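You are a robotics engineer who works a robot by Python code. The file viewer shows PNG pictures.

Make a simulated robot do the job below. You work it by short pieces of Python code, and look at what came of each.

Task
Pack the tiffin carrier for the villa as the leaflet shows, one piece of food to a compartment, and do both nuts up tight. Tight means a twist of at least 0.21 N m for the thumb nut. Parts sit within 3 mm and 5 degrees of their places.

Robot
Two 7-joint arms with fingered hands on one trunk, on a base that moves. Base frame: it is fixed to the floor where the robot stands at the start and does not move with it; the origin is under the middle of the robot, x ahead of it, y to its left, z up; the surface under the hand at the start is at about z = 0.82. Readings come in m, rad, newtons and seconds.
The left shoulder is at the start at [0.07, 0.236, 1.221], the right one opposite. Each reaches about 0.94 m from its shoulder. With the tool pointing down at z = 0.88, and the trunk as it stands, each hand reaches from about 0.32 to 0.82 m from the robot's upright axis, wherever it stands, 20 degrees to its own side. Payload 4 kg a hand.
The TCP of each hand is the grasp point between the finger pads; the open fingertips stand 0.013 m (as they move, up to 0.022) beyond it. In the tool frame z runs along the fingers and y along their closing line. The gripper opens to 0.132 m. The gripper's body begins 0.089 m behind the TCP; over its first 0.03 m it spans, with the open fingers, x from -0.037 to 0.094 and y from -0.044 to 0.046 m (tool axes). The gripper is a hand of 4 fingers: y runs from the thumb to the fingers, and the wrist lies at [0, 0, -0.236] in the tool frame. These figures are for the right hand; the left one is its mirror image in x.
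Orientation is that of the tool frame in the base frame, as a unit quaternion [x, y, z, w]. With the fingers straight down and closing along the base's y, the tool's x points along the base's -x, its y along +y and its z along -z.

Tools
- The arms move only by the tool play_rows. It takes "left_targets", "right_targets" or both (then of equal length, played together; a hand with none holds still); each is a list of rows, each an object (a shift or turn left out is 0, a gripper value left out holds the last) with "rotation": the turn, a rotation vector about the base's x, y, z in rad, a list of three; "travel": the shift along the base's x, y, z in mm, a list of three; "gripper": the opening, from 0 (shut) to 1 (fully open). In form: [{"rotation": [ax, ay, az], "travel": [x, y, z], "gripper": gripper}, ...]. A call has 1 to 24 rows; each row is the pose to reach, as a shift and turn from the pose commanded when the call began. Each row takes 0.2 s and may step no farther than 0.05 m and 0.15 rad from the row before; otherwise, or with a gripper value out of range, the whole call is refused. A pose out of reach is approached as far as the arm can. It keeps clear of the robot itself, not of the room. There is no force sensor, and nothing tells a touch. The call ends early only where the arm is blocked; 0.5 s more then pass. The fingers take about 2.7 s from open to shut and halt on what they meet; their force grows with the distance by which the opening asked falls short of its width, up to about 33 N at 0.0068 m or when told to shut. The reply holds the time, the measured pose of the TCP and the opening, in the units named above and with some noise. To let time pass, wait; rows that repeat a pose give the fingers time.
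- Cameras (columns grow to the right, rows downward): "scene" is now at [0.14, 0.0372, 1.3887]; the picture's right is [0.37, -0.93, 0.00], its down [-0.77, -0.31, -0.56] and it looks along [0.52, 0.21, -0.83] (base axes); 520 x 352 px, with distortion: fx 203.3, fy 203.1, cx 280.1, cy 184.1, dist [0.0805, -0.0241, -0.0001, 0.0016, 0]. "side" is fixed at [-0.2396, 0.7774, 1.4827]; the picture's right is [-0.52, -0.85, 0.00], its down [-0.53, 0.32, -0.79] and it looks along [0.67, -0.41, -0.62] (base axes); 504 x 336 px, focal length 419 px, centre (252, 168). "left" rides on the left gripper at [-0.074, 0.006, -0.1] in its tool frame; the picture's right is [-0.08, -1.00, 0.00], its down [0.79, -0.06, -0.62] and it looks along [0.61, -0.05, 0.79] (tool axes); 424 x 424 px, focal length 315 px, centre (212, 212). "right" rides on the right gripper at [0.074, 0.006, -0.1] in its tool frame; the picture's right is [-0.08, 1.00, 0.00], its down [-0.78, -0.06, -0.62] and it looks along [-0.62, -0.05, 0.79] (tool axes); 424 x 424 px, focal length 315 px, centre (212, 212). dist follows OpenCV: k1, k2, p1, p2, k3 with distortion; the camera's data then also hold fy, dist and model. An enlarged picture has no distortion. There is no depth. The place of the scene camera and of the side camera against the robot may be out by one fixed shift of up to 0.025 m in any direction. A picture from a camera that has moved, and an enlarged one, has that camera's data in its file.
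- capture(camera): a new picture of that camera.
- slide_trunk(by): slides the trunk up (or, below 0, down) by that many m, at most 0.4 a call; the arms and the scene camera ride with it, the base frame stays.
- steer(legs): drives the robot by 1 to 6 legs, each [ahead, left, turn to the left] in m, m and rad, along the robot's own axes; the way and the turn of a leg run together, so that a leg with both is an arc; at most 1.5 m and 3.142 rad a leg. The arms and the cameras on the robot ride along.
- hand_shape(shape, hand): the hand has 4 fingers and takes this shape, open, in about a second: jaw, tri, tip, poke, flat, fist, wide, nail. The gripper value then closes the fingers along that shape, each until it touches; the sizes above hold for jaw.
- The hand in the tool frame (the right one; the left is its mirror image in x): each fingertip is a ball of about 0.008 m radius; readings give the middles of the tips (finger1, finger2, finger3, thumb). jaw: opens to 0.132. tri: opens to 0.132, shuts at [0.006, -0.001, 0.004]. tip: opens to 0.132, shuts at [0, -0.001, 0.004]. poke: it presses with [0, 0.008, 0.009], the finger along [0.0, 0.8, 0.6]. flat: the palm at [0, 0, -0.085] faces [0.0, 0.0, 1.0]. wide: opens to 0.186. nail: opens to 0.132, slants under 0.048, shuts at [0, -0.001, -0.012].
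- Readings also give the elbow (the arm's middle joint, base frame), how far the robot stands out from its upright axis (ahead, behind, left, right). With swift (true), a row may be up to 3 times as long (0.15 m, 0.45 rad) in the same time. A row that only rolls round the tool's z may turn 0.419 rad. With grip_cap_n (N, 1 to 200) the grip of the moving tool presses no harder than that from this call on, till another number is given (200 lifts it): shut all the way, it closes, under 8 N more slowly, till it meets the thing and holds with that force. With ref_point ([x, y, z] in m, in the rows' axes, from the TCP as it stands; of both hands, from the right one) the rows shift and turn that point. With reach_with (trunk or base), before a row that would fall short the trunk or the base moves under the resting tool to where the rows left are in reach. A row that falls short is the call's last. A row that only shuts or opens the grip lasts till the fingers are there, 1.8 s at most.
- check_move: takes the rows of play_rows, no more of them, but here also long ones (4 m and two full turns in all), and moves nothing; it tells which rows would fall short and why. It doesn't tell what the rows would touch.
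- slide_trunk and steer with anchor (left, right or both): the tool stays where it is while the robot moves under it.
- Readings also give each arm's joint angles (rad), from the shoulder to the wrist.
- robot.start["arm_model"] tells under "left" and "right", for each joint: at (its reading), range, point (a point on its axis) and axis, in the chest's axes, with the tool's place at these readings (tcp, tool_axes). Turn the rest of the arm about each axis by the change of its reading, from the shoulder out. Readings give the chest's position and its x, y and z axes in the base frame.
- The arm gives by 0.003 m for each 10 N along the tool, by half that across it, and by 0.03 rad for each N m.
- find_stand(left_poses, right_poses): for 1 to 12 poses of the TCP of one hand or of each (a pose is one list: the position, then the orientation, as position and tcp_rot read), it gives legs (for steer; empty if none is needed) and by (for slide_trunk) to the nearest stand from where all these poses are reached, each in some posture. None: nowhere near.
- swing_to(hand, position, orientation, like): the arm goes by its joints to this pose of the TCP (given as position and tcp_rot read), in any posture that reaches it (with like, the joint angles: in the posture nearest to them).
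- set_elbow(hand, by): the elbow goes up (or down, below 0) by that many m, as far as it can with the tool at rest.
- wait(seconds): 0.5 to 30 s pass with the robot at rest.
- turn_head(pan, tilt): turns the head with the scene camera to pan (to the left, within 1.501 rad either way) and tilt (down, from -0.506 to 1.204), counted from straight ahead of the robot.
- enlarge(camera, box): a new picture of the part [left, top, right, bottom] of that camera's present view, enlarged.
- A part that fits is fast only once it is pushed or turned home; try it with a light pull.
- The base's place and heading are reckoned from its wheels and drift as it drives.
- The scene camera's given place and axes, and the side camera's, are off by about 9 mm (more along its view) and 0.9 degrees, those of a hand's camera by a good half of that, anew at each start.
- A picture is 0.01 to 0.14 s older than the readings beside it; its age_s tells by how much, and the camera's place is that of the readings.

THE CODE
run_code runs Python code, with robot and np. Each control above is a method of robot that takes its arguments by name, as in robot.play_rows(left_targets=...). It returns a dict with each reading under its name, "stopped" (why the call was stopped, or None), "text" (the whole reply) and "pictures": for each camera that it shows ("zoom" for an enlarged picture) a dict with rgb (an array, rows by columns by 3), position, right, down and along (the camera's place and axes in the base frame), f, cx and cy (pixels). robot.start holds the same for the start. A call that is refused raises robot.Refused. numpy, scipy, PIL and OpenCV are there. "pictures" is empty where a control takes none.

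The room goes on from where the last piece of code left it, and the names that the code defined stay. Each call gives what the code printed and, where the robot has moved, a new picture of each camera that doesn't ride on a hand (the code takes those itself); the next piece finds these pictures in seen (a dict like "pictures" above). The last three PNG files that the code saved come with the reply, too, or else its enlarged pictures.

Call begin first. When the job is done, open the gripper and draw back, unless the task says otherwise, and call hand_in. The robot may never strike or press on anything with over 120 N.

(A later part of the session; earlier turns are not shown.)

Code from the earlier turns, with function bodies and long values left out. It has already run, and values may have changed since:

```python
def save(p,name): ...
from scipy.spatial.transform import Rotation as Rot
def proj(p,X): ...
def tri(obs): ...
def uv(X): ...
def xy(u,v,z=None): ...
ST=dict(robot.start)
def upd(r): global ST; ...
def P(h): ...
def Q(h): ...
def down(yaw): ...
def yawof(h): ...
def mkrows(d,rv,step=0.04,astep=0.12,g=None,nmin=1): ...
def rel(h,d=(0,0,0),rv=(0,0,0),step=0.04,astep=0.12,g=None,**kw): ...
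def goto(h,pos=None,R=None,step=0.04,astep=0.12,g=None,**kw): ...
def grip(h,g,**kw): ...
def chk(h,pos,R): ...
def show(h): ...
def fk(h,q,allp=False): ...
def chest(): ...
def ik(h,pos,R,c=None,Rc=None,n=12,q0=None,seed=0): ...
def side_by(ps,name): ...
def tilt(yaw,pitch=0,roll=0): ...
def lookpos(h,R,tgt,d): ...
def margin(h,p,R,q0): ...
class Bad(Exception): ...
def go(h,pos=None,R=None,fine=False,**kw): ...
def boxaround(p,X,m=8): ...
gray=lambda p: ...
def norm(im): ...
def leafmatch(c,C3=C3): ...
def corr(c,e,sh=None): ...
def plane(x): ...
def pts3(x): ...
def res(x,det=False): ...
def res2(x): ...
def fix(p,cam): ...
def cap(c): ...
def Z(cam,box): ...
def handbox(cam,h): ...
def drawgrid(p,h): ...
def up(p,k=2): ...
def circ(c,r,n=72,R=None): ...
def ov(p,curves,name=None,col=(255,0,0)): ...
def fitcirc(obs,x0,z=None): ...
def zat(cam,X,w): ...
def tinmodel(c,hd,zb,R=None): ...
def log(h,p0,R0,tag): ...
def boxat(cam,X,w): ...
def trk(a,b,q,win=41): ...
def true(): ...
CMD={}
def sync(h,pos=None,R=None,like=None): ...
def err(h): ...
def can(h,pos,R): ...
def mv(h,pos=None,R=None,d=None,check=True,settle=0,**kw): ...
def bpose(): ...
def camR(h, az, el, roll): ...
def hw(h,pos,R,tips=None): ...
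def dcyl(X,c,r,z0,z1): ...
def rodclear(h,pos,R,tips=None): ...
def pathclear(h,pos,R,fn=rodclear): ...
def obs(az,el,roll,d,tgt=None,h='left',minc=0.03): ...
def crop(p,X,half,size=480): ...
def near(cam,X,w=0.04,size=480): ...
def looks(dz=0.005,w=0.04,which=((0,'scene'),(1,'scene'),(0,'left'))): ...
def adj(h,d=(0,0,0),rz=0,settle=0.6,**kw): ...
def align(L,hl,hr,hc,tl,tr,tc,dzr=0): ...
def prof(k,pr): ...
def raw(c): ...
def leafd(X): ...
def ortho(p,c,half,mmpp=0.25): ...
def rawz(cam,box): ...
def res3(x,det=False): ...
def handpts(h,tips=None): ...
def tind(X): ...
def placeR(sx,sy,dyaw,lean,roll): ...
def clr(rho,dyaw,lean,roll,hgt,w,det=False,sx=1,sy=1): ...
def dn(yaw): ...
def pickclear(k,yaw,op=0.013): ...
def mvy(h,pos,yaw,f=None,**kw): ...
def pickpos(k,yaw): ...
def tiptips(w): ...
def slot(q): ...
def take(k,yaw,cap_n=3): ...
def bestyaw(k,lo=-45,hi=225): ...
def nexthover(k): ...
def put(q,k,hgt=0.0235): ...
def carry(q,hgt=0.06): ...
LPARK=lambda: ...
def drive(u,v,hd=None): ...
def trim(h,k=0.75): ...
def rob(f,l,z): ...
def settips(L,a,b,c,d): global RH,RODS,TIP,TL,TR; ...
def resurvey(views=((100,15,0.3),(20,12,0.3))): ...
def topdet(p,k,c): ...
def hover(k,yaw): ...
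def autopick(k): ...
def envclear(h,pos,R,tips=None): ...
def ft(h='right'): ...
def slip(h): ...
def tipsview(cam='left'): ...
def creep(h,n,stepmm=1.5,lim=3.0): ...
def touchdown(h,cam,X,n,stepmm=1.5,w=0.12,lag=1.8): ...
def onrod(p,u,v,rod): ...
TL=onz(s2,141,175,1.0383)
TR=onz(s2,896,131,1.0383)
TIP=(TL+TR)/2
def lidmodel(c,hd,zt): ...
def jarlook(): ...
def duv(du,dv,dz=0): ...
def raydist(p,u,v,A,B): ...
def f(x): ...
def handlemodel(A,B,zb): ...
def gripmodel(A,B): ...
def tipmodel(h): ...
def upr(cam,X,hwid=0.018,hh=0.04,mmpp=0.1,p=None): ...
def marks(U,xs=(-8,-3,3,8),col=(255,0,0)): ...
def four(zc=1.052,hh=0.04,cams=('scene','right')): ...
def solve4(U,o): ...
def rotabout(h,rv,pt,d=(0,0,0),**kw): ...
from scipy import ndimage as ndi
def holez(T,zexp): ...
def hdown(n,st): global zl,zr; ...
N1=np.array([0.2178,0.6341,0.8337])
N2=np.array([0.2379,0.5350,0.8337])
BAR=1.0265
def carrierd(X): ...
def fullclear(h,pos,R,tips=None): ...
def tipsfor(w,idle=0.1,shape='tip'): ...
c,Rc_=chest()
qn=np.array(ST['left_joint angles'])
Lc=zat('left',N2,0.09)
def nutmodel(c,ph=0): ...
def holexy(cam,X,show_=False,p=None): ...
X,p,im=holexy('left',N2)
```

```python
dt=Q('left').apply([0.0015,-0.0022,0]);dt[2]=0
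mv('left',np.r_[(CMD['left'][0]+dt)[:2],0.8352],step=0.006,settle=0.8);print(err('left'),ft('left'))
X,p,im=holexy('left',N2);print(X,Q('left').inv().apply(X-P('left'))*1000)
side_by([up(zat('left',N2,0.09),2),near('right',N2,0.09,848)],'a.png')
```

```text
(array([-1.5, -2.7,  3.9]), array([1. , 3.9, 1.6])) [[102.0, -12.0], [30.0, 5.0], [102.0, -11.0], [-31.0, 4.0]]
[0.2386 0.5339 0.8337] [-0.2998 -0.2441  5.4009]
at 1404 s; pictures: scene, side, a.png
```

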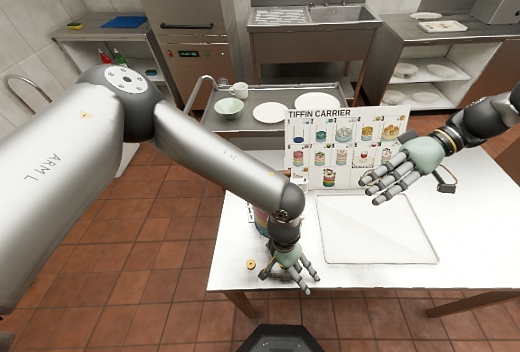

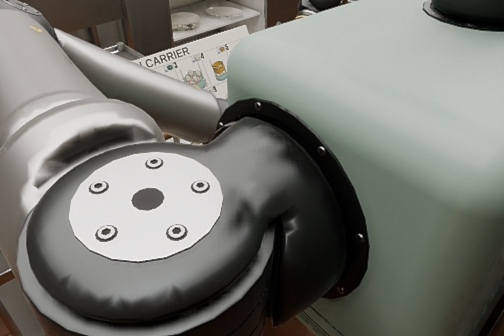

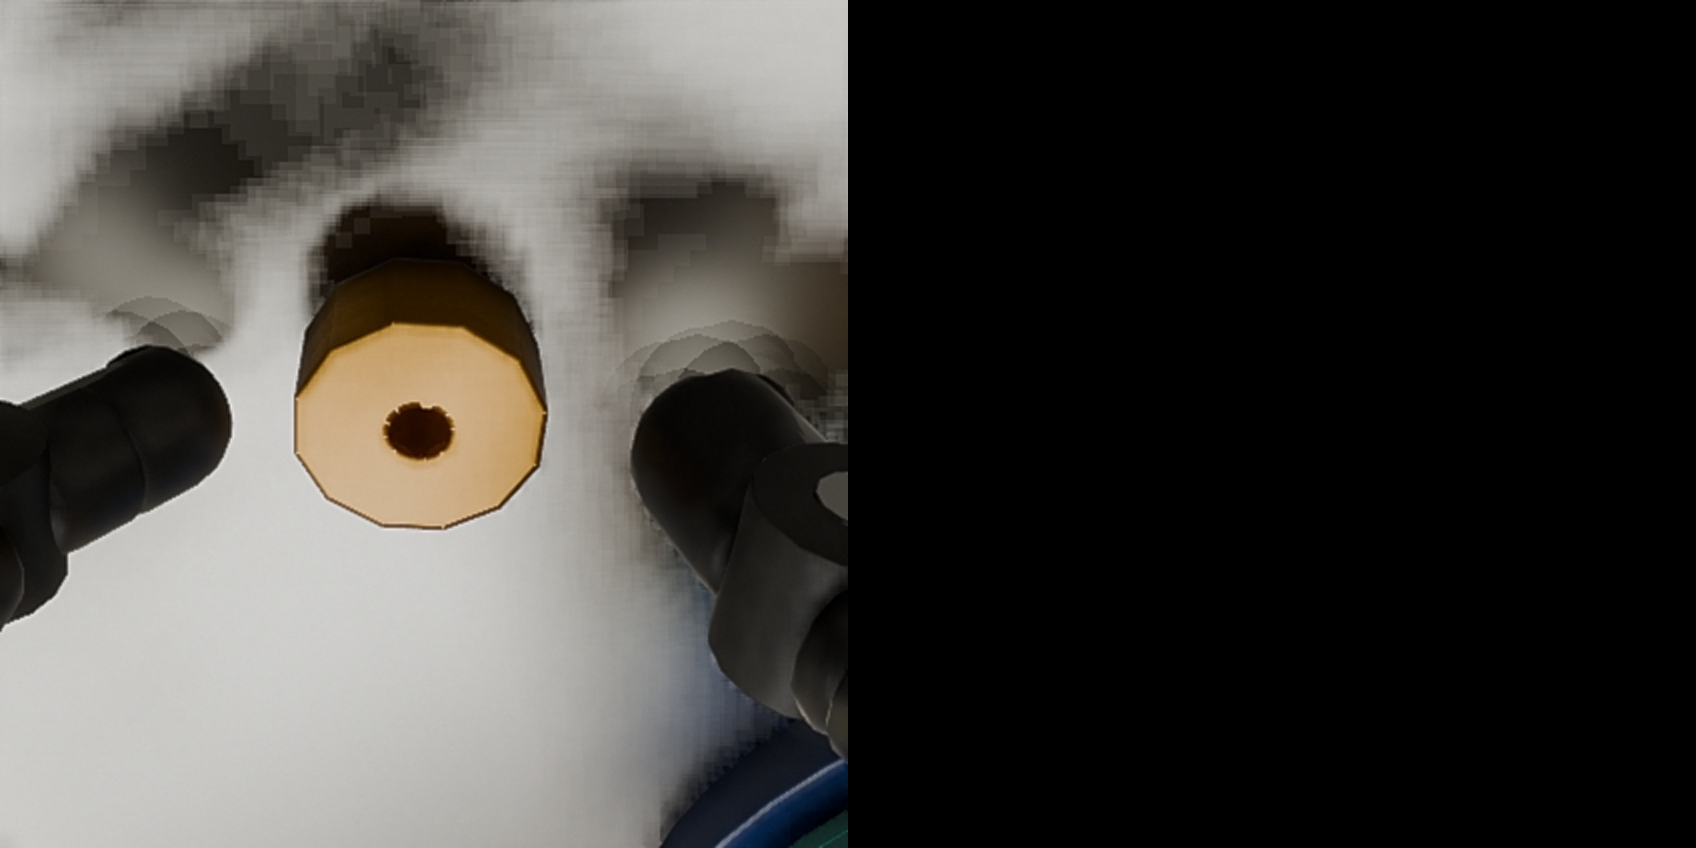

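```python
OBS1=(CMD['right'][0].copy(),CMD['right'][1])
for a in [(95,25,45,.33),(95,20,45,.33),(100,30,45,.33),(90,15,45,.33)]:
    R=camR('right',*a[:3]);p=lookpos('right',R,N2,a[3]);X_,r_=hw('right',p,R)
    XL,rL=hw('left',*CMD['left'])
    dm=(np.linalg.norm(X_[:,None]-XL[None],axis=2)-r_[:,None]-rL[None]).min()
    print(a,p,uv(p),'lowest',round((X_[:,2]-r_).min(),3),round(pathclear('right',p,R,fullclear),3),'to left',round(dm,3),can('right',p,R)[:60])
```

```text
(95, 25, 45, 0.33) [0.2827 0.3531 0.9183] [0.3377 0.301 ] lowest 0.86 0.131 to left 0.103 every row is in reach
right fingertips at the last pose, as 
(95, 20, 45, 0.33) [0.2844 0.3467 0.9016] [0.3382 0.2944] lowest 0.842 0.131 to left 0.104 every row is in reach
right fingertips at the last pose, as 
(100, 30, 45, 0.33) [0.2957 0.3653 0.9343] [0.3525 0.3109] lowest 0.878 0.108 to left 0.095 every row is in reach
right fingertips at the last pose, as 
(90, 15, 45, 0.33) [0.2687 0.3382 0.8845] [0.3213 0.2887] lowest 0.824 0.134 to left 0.103 every row is in reach
right fingertips at the last pose, as
at 1404 s; pictures: scene, side
```

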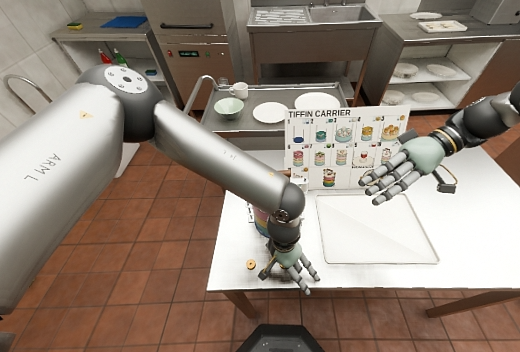

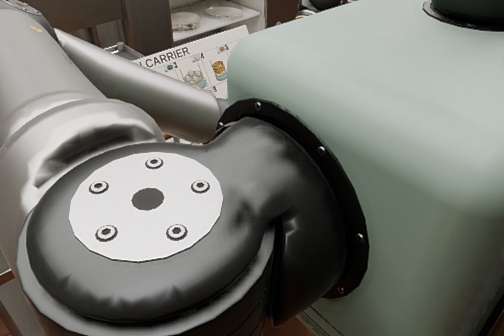

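```python
obs(100,30,45,.35,tgt=N2,h='right')
print(err('left'),err('right'))
u=upr('right',N2,hwid=0.045,hh=0.03)
side_by([marks(u,(-14,0,14))],'a.png')
X,p,im=holexy('left',N2);print(X,Q('left').inv().apply(X-P('left'))*1000)
X2,p2,im2=holexy('right',N2);print(X2)
T_=tri([(p,*proj(p,X)[0]),(p2,*proj(p2,X2)[0])]);print(T_,Q('left').inv().apply(T_[0]-P('left'))*1000)
```

```text
(array([-0.8, -2.2,  2.3]), array([1. , 3.9, 1.6])) (array([0.3, 1.1, 1.2]), array([0.9, 0. , 0.3]))
[0.2386 0.5338 0.8337] [-0.7012  0.6054  3.8034]
[0.2368 0.5367 0.8337]
(array([0.2376, 0.5343, 0.8352]), [0.0, 0.0]) [-1.7673  0.6386  2.2855]
at 1406 s; pictures: scene, side, a.png
```

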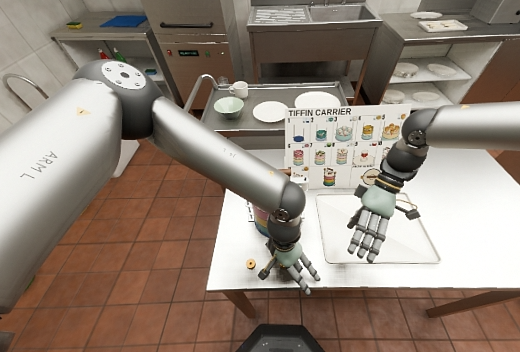

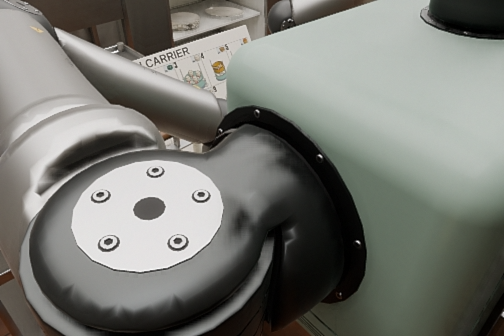

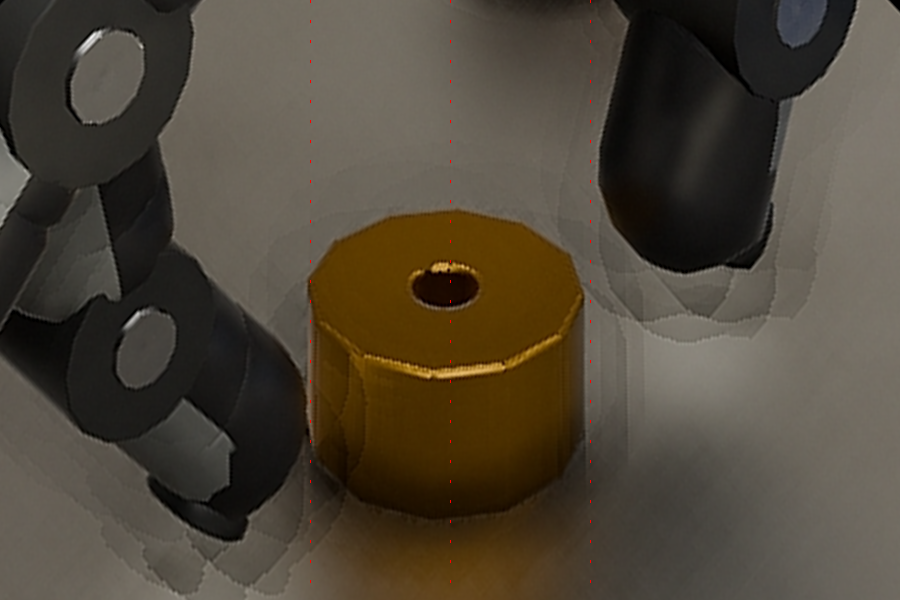

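```python
dt=Q('left').apply([-0.0014,0.0013,0.0025])
mv('left',d=dt,settle=0.7);print(err('left'))
def nutin(Xg,cam2='right',h='left'):
    X,p,im=holexy(h,Xg);X2,p2,im2=holexy(cam2,Xg)
    T_=tri([(p,*proj(p,X)[0]),(p2,*proj(p2,X2)[0])]);t=Q(h).inv().apply(T_[0]-P(h))*1000;print('hole',T_,'in tool',t);return T_[0],t
nutin(N2)
print(grip('left',0.25,grip_cap_n=6),ft('left'))
print(grip('left',0.165),ft('left'));upd(robot.wait(seconds=0.7));print(ST['left_grip_width'],ft('left'))
nutin(N2)
side_by([marks(upr('right',N2,hwid=0.045,hh=0.03),(-14,0,14)),up(zat('left',N2,0.09),2)],'a.png')
```

```text
(array([-1.5, -1.5,  3. ]), array([1. , 3.9, 1.6]))
hole (array([0.2378, 0.5355, 0.8347]), [0.0005, 0.0005]) in tool [ 0.0797 -1.575   0.9512]
0.0328 [[100.0, -10.0], [24.0, 5.0], [101.0, -11.0], [-26.0, 3.0]]
0.0246 [[89.0, -2.0], [18.0, 6.0], [93.0, -5.0], [-20.0, 4.0]]
0.0232 [[83.0, 2.0], [20.0, 5.0], [81.0, 3.0], [-20.0, 4.0]]
hole (array([0.2377, 0.5355, 0.8348]), [0.0005, 0.0005]) in tool [ 0.0718 -1.4432  0.8337]
at 1410 s; pictures: scene, side, a.png
```

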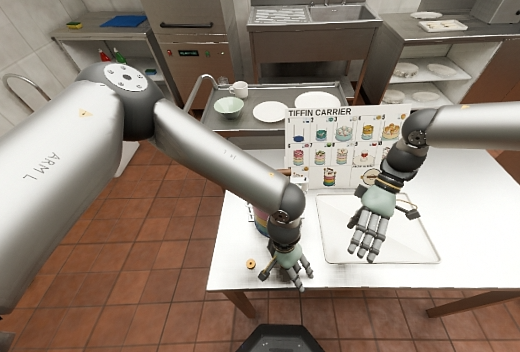

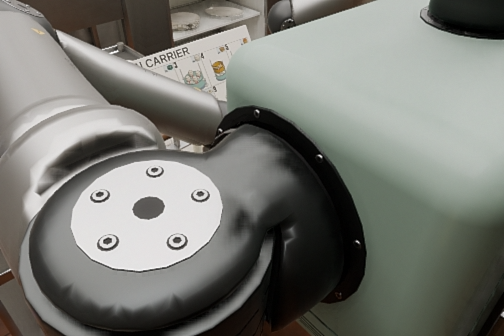

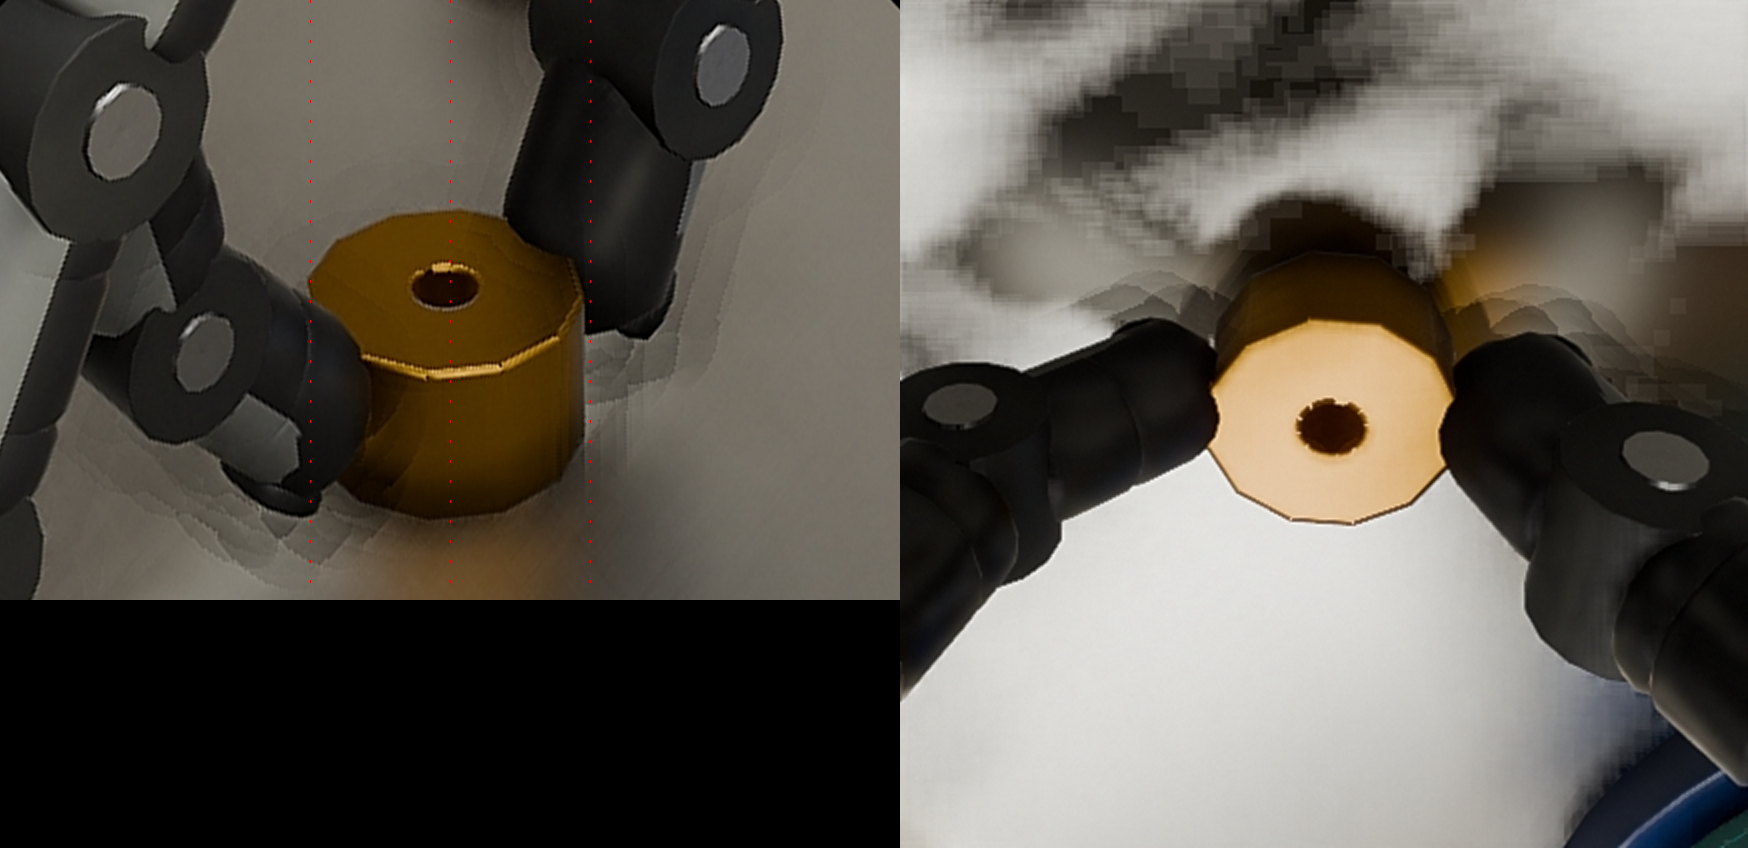

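```python
NT=np.array([0.0,-0.0014,0.0008])
def nutpos(h='left'): return P(h)+Q(h).apply(NT)
BXN=[int(round(a)) for a in boxat('left',nutpos(),0.06)];print(BXN)
n0=Z('left',BXN)
mv('left',d=[0,0,0.024],step=0.008,settle=0.7);print(err('left'),ft('left'),ST['left_grip_width'])
nutin(nutpos())
side_by([marks(upr('right',nutpos(),hwid=0.035,hh=0.03),(-14,0,14)),n0,Z('left',BXN)],'a.png')
```

```text
[130, 128, 285, 284]
(array([-0.4, -3.7,  1.8]), array([1. , 3.9, 1.6])) [[83.0, 2.0], [20.0, 5.0], [79.0, 3.0], [-20.0, 4.0]] 0.0232
hole (array([0.2382, 0.5336, 0.858 ]), [0.0006, 0.0006]) in tool [-0.6566 -1.5029  0.5014]
at 1412 s; pictures: scene, side, a.png
```

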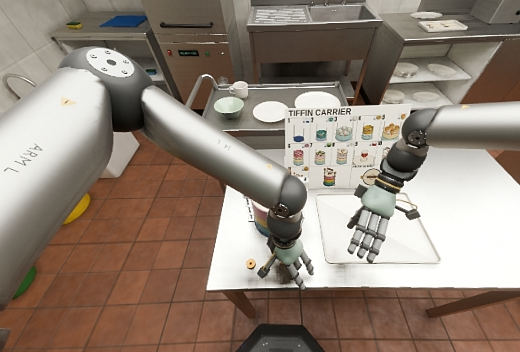

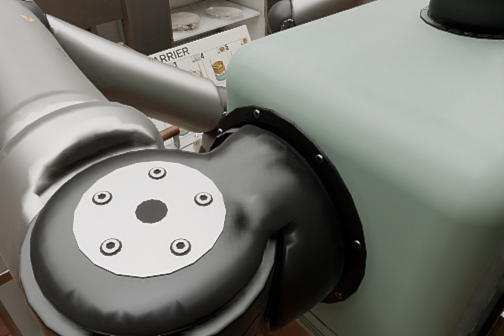

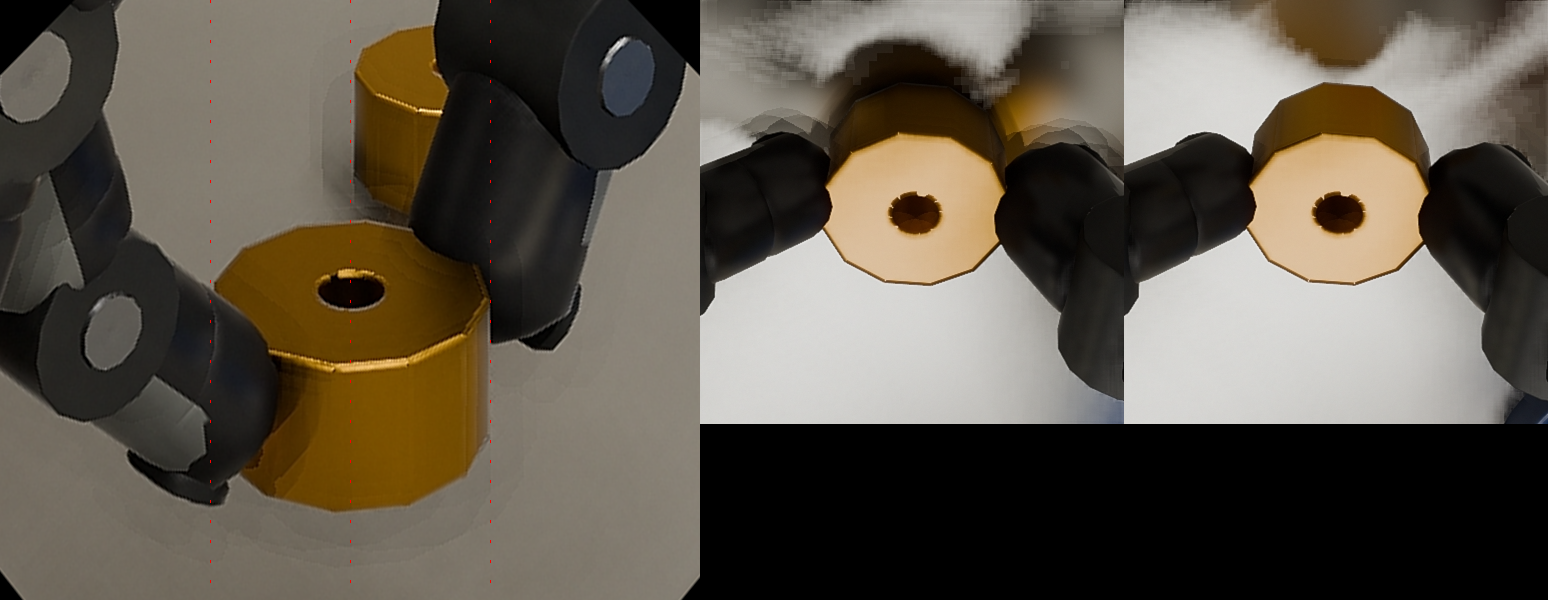

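```python
CMD['left']=(CMD['left'][0]+np.array([-0.001,-0.0025,0.0025]),CMD['left'][1])
mv('right',d=[0,-0.02,0.12])
mv('left',np.r_[N2[:2],1.11],step=0.02,settle=0.5);print(err('left'),ft('left'))
def handgap(pl,pr,tl=None,tr=None):
    XL,rL=hw('left',*pl,tl);XR,rR=hw('right',*pr,tr)
    return (np.linalg.norm(XL[:,None]-XR[None],axis=2)-rL[:,None]-rR[None]).min()
for a in [(100,10,45,.29),(100,10,30,.29),(95,8,45,.29),(100,8,20,.30)]:
    R=camR('right',*a[:3]);p=lookpos('right',R,TR+[0,0,0.003],a[3])
    print(a,p,uv(p),round(pathclear('right',p,R,fullclear),3),'gap',round(min(handgap((np.r_[TR[:2],z],down(y)),(p,R)) for y in (60,90,120,150,165) for z in (1.04,1.09)),3),can('right',p,R)[:60])
```

```text
(array([ 0.5, -0.4, -0.3]), array([1. , 3.9, 1.6])) [[83.0, 2.0], [20.0, 5.0], [79.0, 3.0], [-20.0, 4.0]]
(100, 10, 45, 0.29) [0.4633 0.3492 1.0672] [0.5151 0.2671] 0.116 gap 0.052 right hand would fall short: row 1 (row 1: joint 3 at its en
(100, 10, 30, 0.29) [0.4641 0.3494 1.0666] [0.5158 0.2671] 0.117 gap 0.058 every row is in reach
right fingertips at the last pose, as 
(95, 8, 45, 0.29) [0.4499 0.3445 1.0614] [0.501  0.2646] 0.126 gap 0.054 every row is in reach
right fingertips at the last pose, as 
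(100, 8, 20, 0.3) [0.4682 0.3395 1.062 ] [0.5182 0.2566] 0.114 gap 0.072 every row is in reach
right fingertips at the last pose, as
at 1417 s; pictures: scene, side
```

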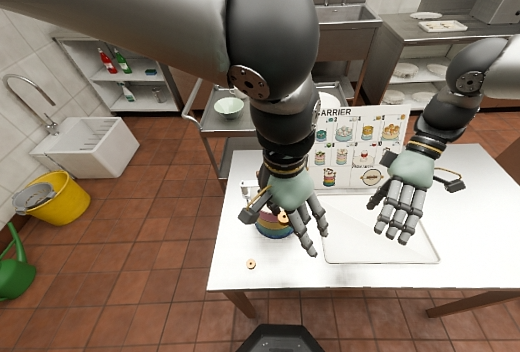

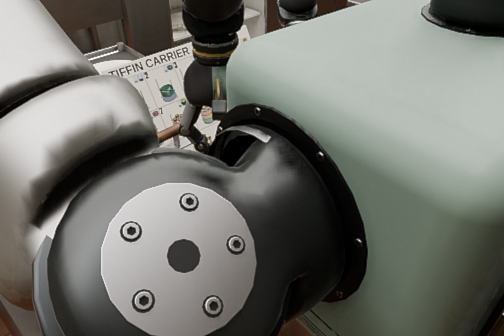

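```python
obs(100,8,20,.30,tgt=TR+[0,0,0.003],h='right')
def tcpfor(Xtop,R): return np.array(Xtop)-R.apply(NT)
R=down(150);p=tcpfor(np.r_[TR[:2],1.11],R);print(pathclear('left',p,R,fullclear))
mv('left',p,R,step=0.02)
p=tcpfor(np.r_[TR[:2],1.039+0.014+0.018],R);print(pathclear('left',p,R,fullclear))
mv('left',p,R,step=0.015,settle=0.8);print(err('left'),ft('left'))
def two(T,zc=1.052,hh=0.035,cam2='right',extra=True,h='left'):
    U=[upr(c,np.r_[T[:2],zc],hh=hh,hwid=0.026) for c in ('scene',cam2)]
    L=[marks(u,(-13.6,-3,0,3,13.6)) for u in U]
    if extra: L.append(up(Z(h,BXN),1.5))
    side_by(L,'a.png');return U
U=two(TR)
```

```text
0.032294725768519605
0.018323447761735306
(array([-0. , -3.9, -1.3]), array([-3.3,  3. , -0.3])) [[83.0, 2.0], [20.0, 5.0], [79.0, 3.0], [-20.0, 4.0]]
at 1423 s; pictures: scene, side, a.png
```

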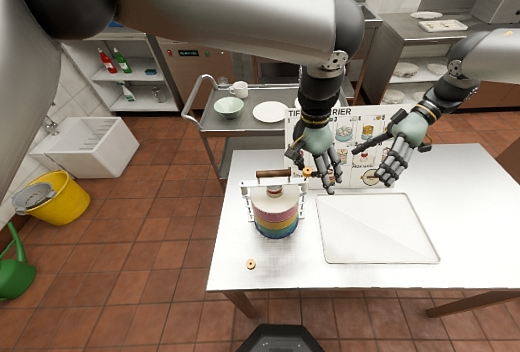

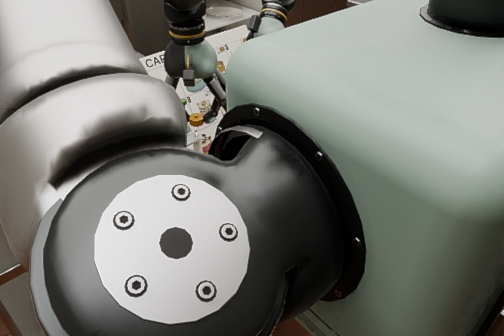

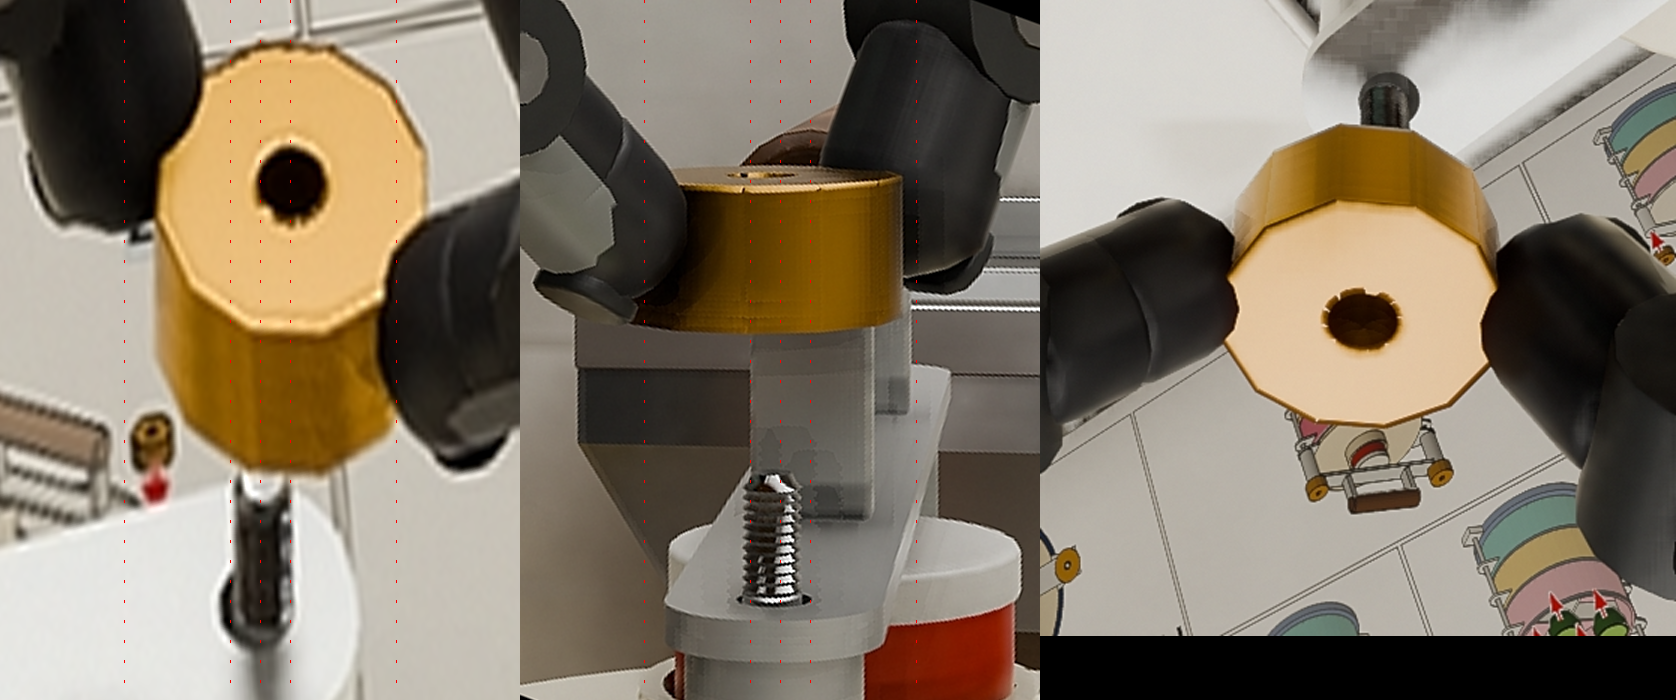

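```python
def solve2(U,o):
    d=np.linalg.solve(np.array([U[0]['r'][:2],U[1]['r'][:2]]),-np.array(o,float));print('d',d);return d
u=upr('right',np.r_[TR[:2],1.034],hwid=0.006,hh=0.008,mmpp=0.02);save(u,'b.png')
d=solve2(U,[2.9,-1.1])
adj('left',(d[0],d[1],0),settle=0.5);adj('left',(0,0,-11.5),step=0.006,settle=0.8);print(err('left'))
U=two(TR,1.045,0.03)
```

```text
d [0.1416 2.9008]
(array([ 0.2, -1.9,  0.6]), array([-3.3,  3. , -0.3]))
at 1426 s; pictures: scene, side, b.png, a.png
```

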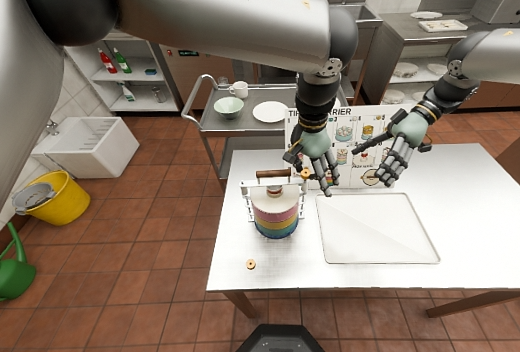

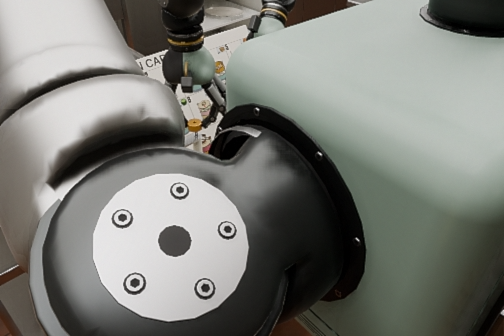

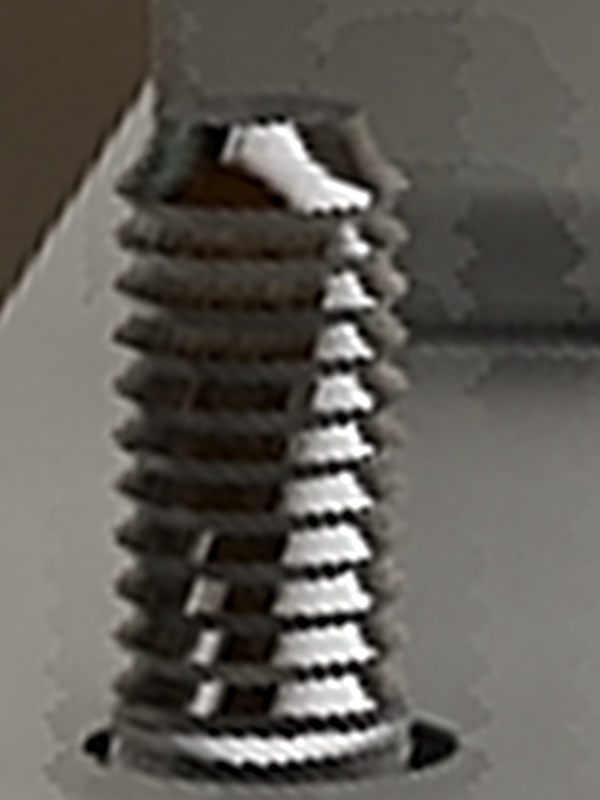

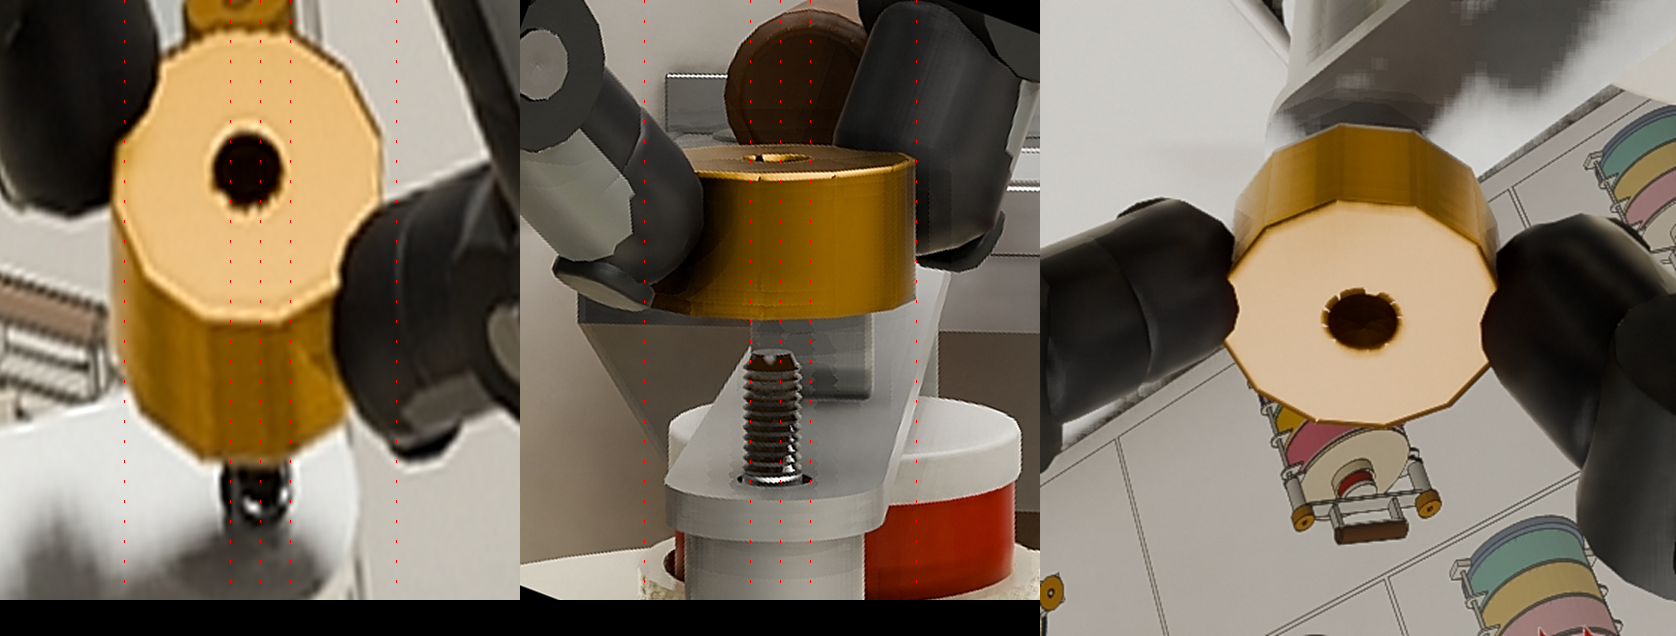

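```python
d=solve2(U,[-1.7,0.4])
adj('left',(d[0],d[1],-2.5),settle=0.8);print(err('left'),ST['left_joint angles'])
U=two(TR,1.045,0.03)
```

```text
d [ 0.1762 -1.699 ]
(array([ 0.1, -2. ,  0. ]), array([-3.3,  3. , -0.3])) [2.035, -0.077, -2.018, 1.421, -1.155, 0.525, 0.822]
at 1427 s; pictures: scene, side, a.png
```

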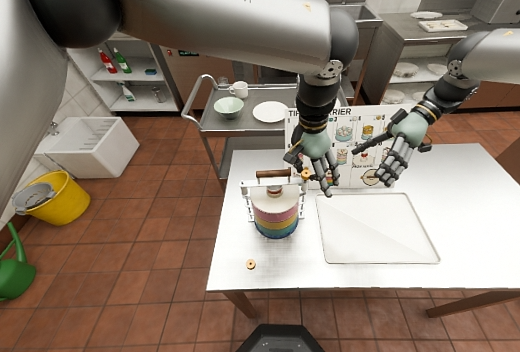

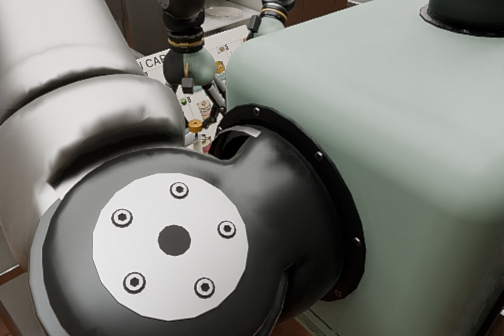

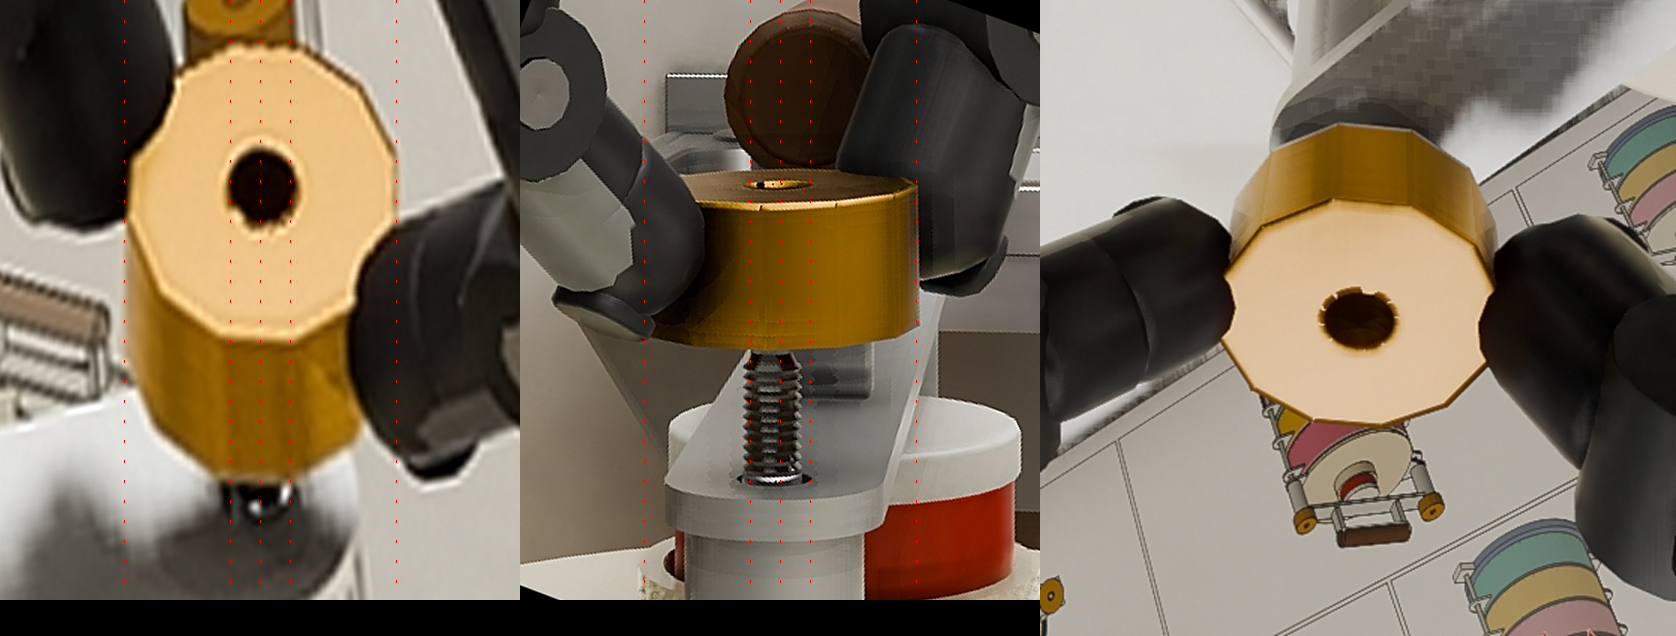

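```python
def nutbot(T,cam='right',zc=1.04,u=None):
    u=u or upr(cam,np.r_[T[:2],zc],hh=0.02,hwid=0.02,mmpp=0.05)
    im=u['rgb'].astype(float);H,W=im.shape[:2];s=im[:,W//2-30:W//2+30].mean(1)
    sat=(s[:,0]-s[:,2])/(s[:,0]+8);gr=(s[:,1]-s[:,2])/(s[:,0]-s[:,2]+1e-3)
    m=(sat>0.55)&(gr>0.45)
    lab,n=ndi.label(m);k=np.argmax(ndi.sum(m,lab,range(1,n+1)))+1;rows=np.nonzero(lab==k)[0]
    zb=zc+u['gz'][rows.max()];c=np.array(u['p']['position']);D=np.linalg.norm(c[:2]-T[:2])
    return zb+(c[2]-zb)*0.0136/D
print(nutbot(TR))
d=solve2(U,[0,0.7])
adj('left',(d[0],d[1],-1.6),settle=0.6);print(err('left'),P('left'),round(nutbot(TR),4))
U=two(TR,1.045,0.03)
```

```text
1.0422335580270712
d [-0.741  -0.0041]
(array([ 2.3, -1.5, -0.1]), array([-3.3,  3. , -2.2])) [0.412  0.5025 1.0561] 1.0404
at 1428 s; pictures: scene, side, a.png
```

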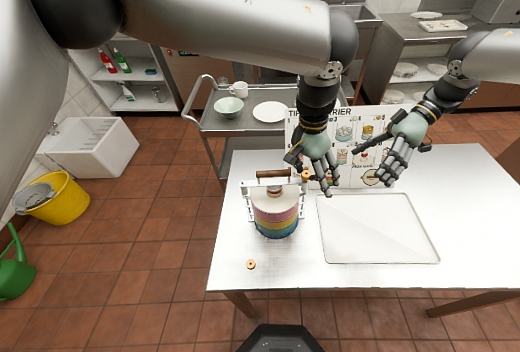

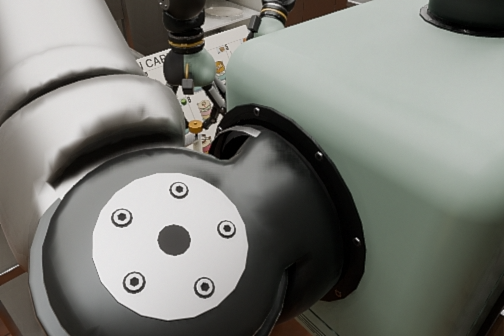

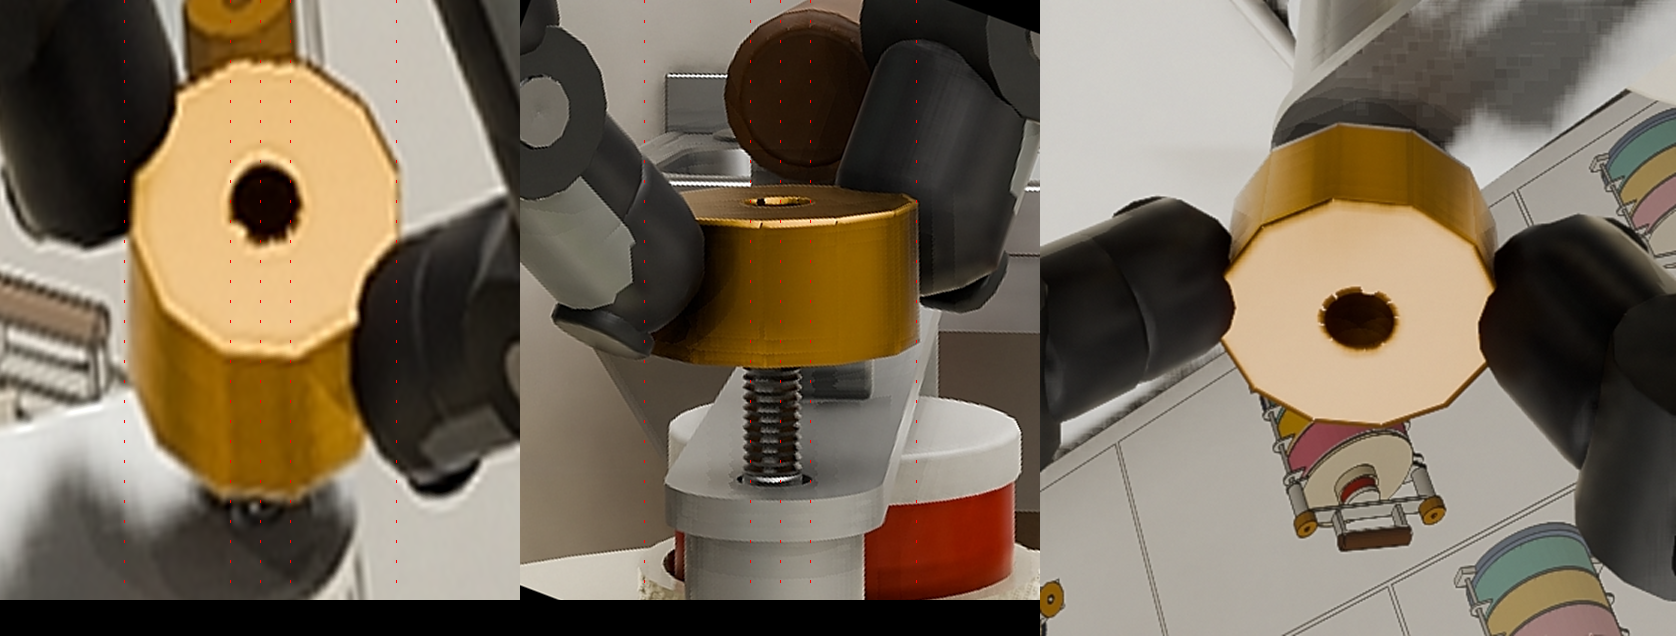

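```python
d=solve2(U,[0.2,0.7])
adj('left',(d[0],d[1],-1.5),settle=0.6);print(err('left'),P('left'),round(nutbot(TR),4))
U=two(TR,1.045,0.03)
```

```text
d [-0.8115  0.1955]
(array([-0. , -2.1,  0.5]), array([-3.3,  3. , -0.3])) [0.4089 0.5021 1.0552] 1.0394
at 1430 s; pictures: scene, side, a.png
```

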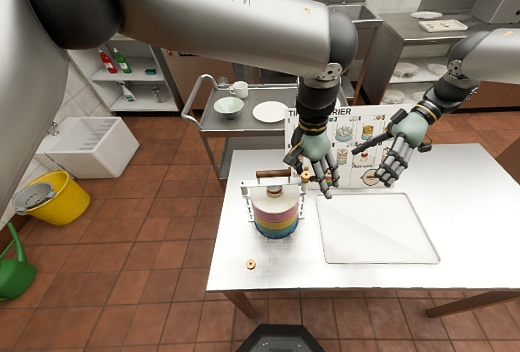

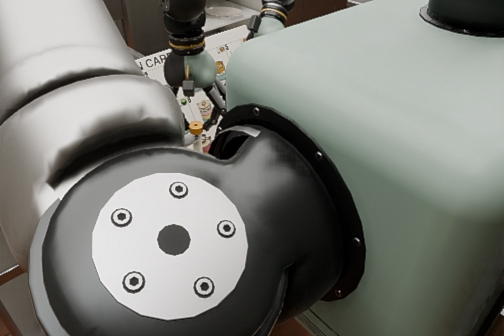

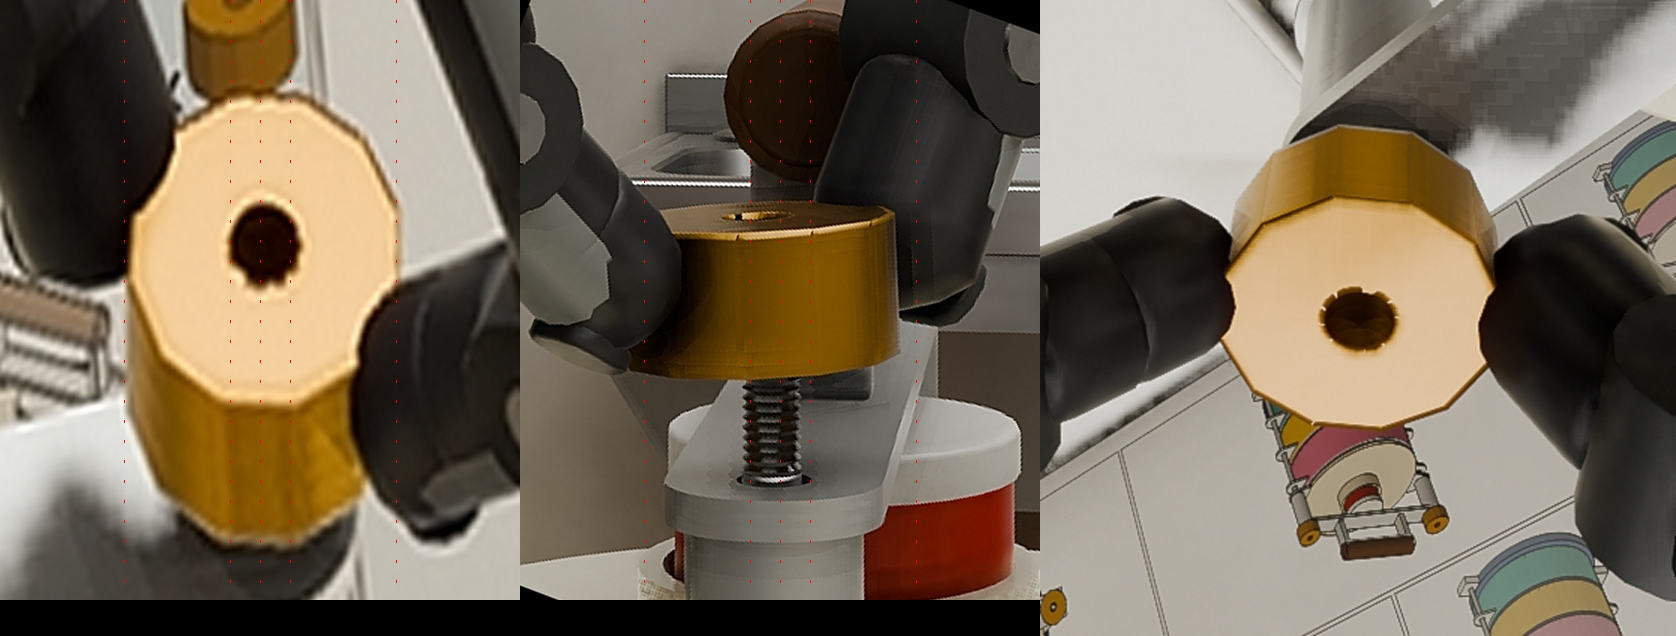

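```python
d=solve2(U,[0.1,-0.9])
adj('left',(d[0],d[1],0),settle=0.6);print(err('left'),P('left'),round(nutbot(TR),4))
U=two(TR,1.045,0.03)
```

```text
d [0.9174 0.1051]
(array([ 0.1, -0.7,  0.3]), array([-1.4,  2.4, -2.2])) [0.4099 0.5036 1.055 ] 1.0392
at 1431 s; pictures: scene, side, a.png
```

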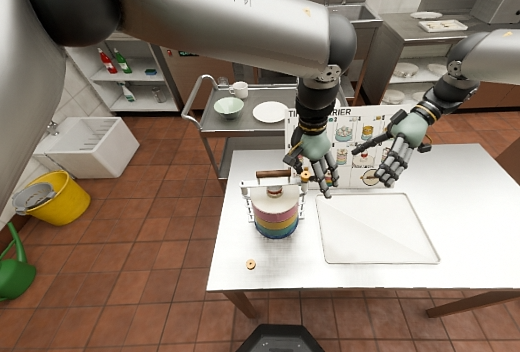

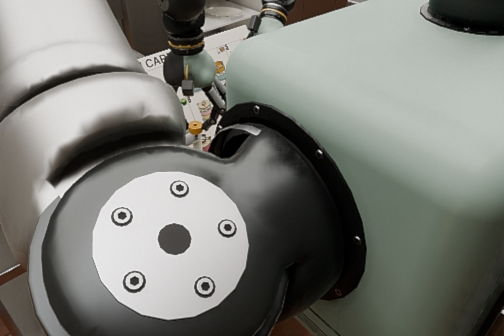

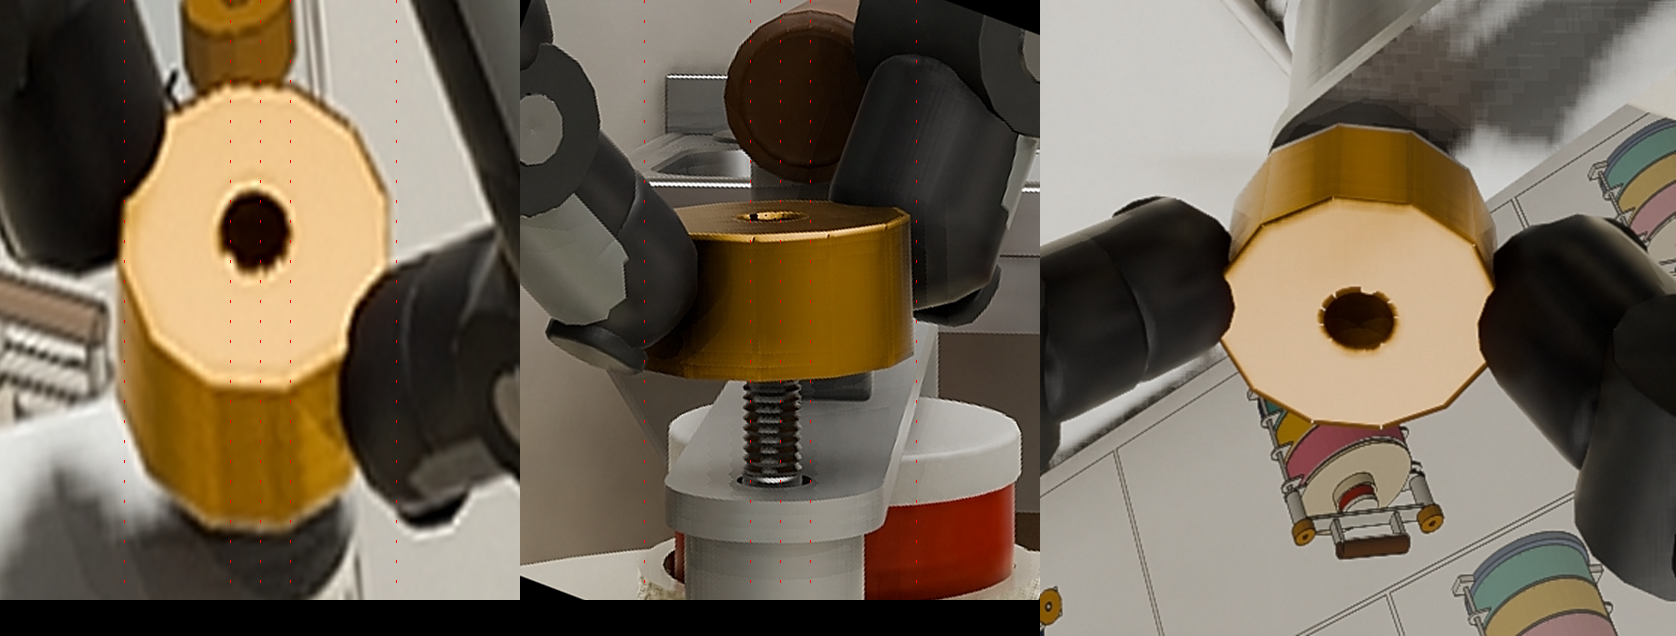

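```python
d=solve2(U,[-0.4,0.1])
adj('left',(d[0],d[1],-1.0),settle=0.6);print(err('left'),P('left'),round(nutbot(TR),4))
U=two(TR,1.045,0.03)
```

```text
d [ 0.0352 -0.3998]
(array([ 1.5, -1.2, -1.6]), array([-3.3,  3. , -2.2])) [0.4114 0.5027 1.0521] 1.0374
at 1432 s; pictures: scene, side, a.png
```

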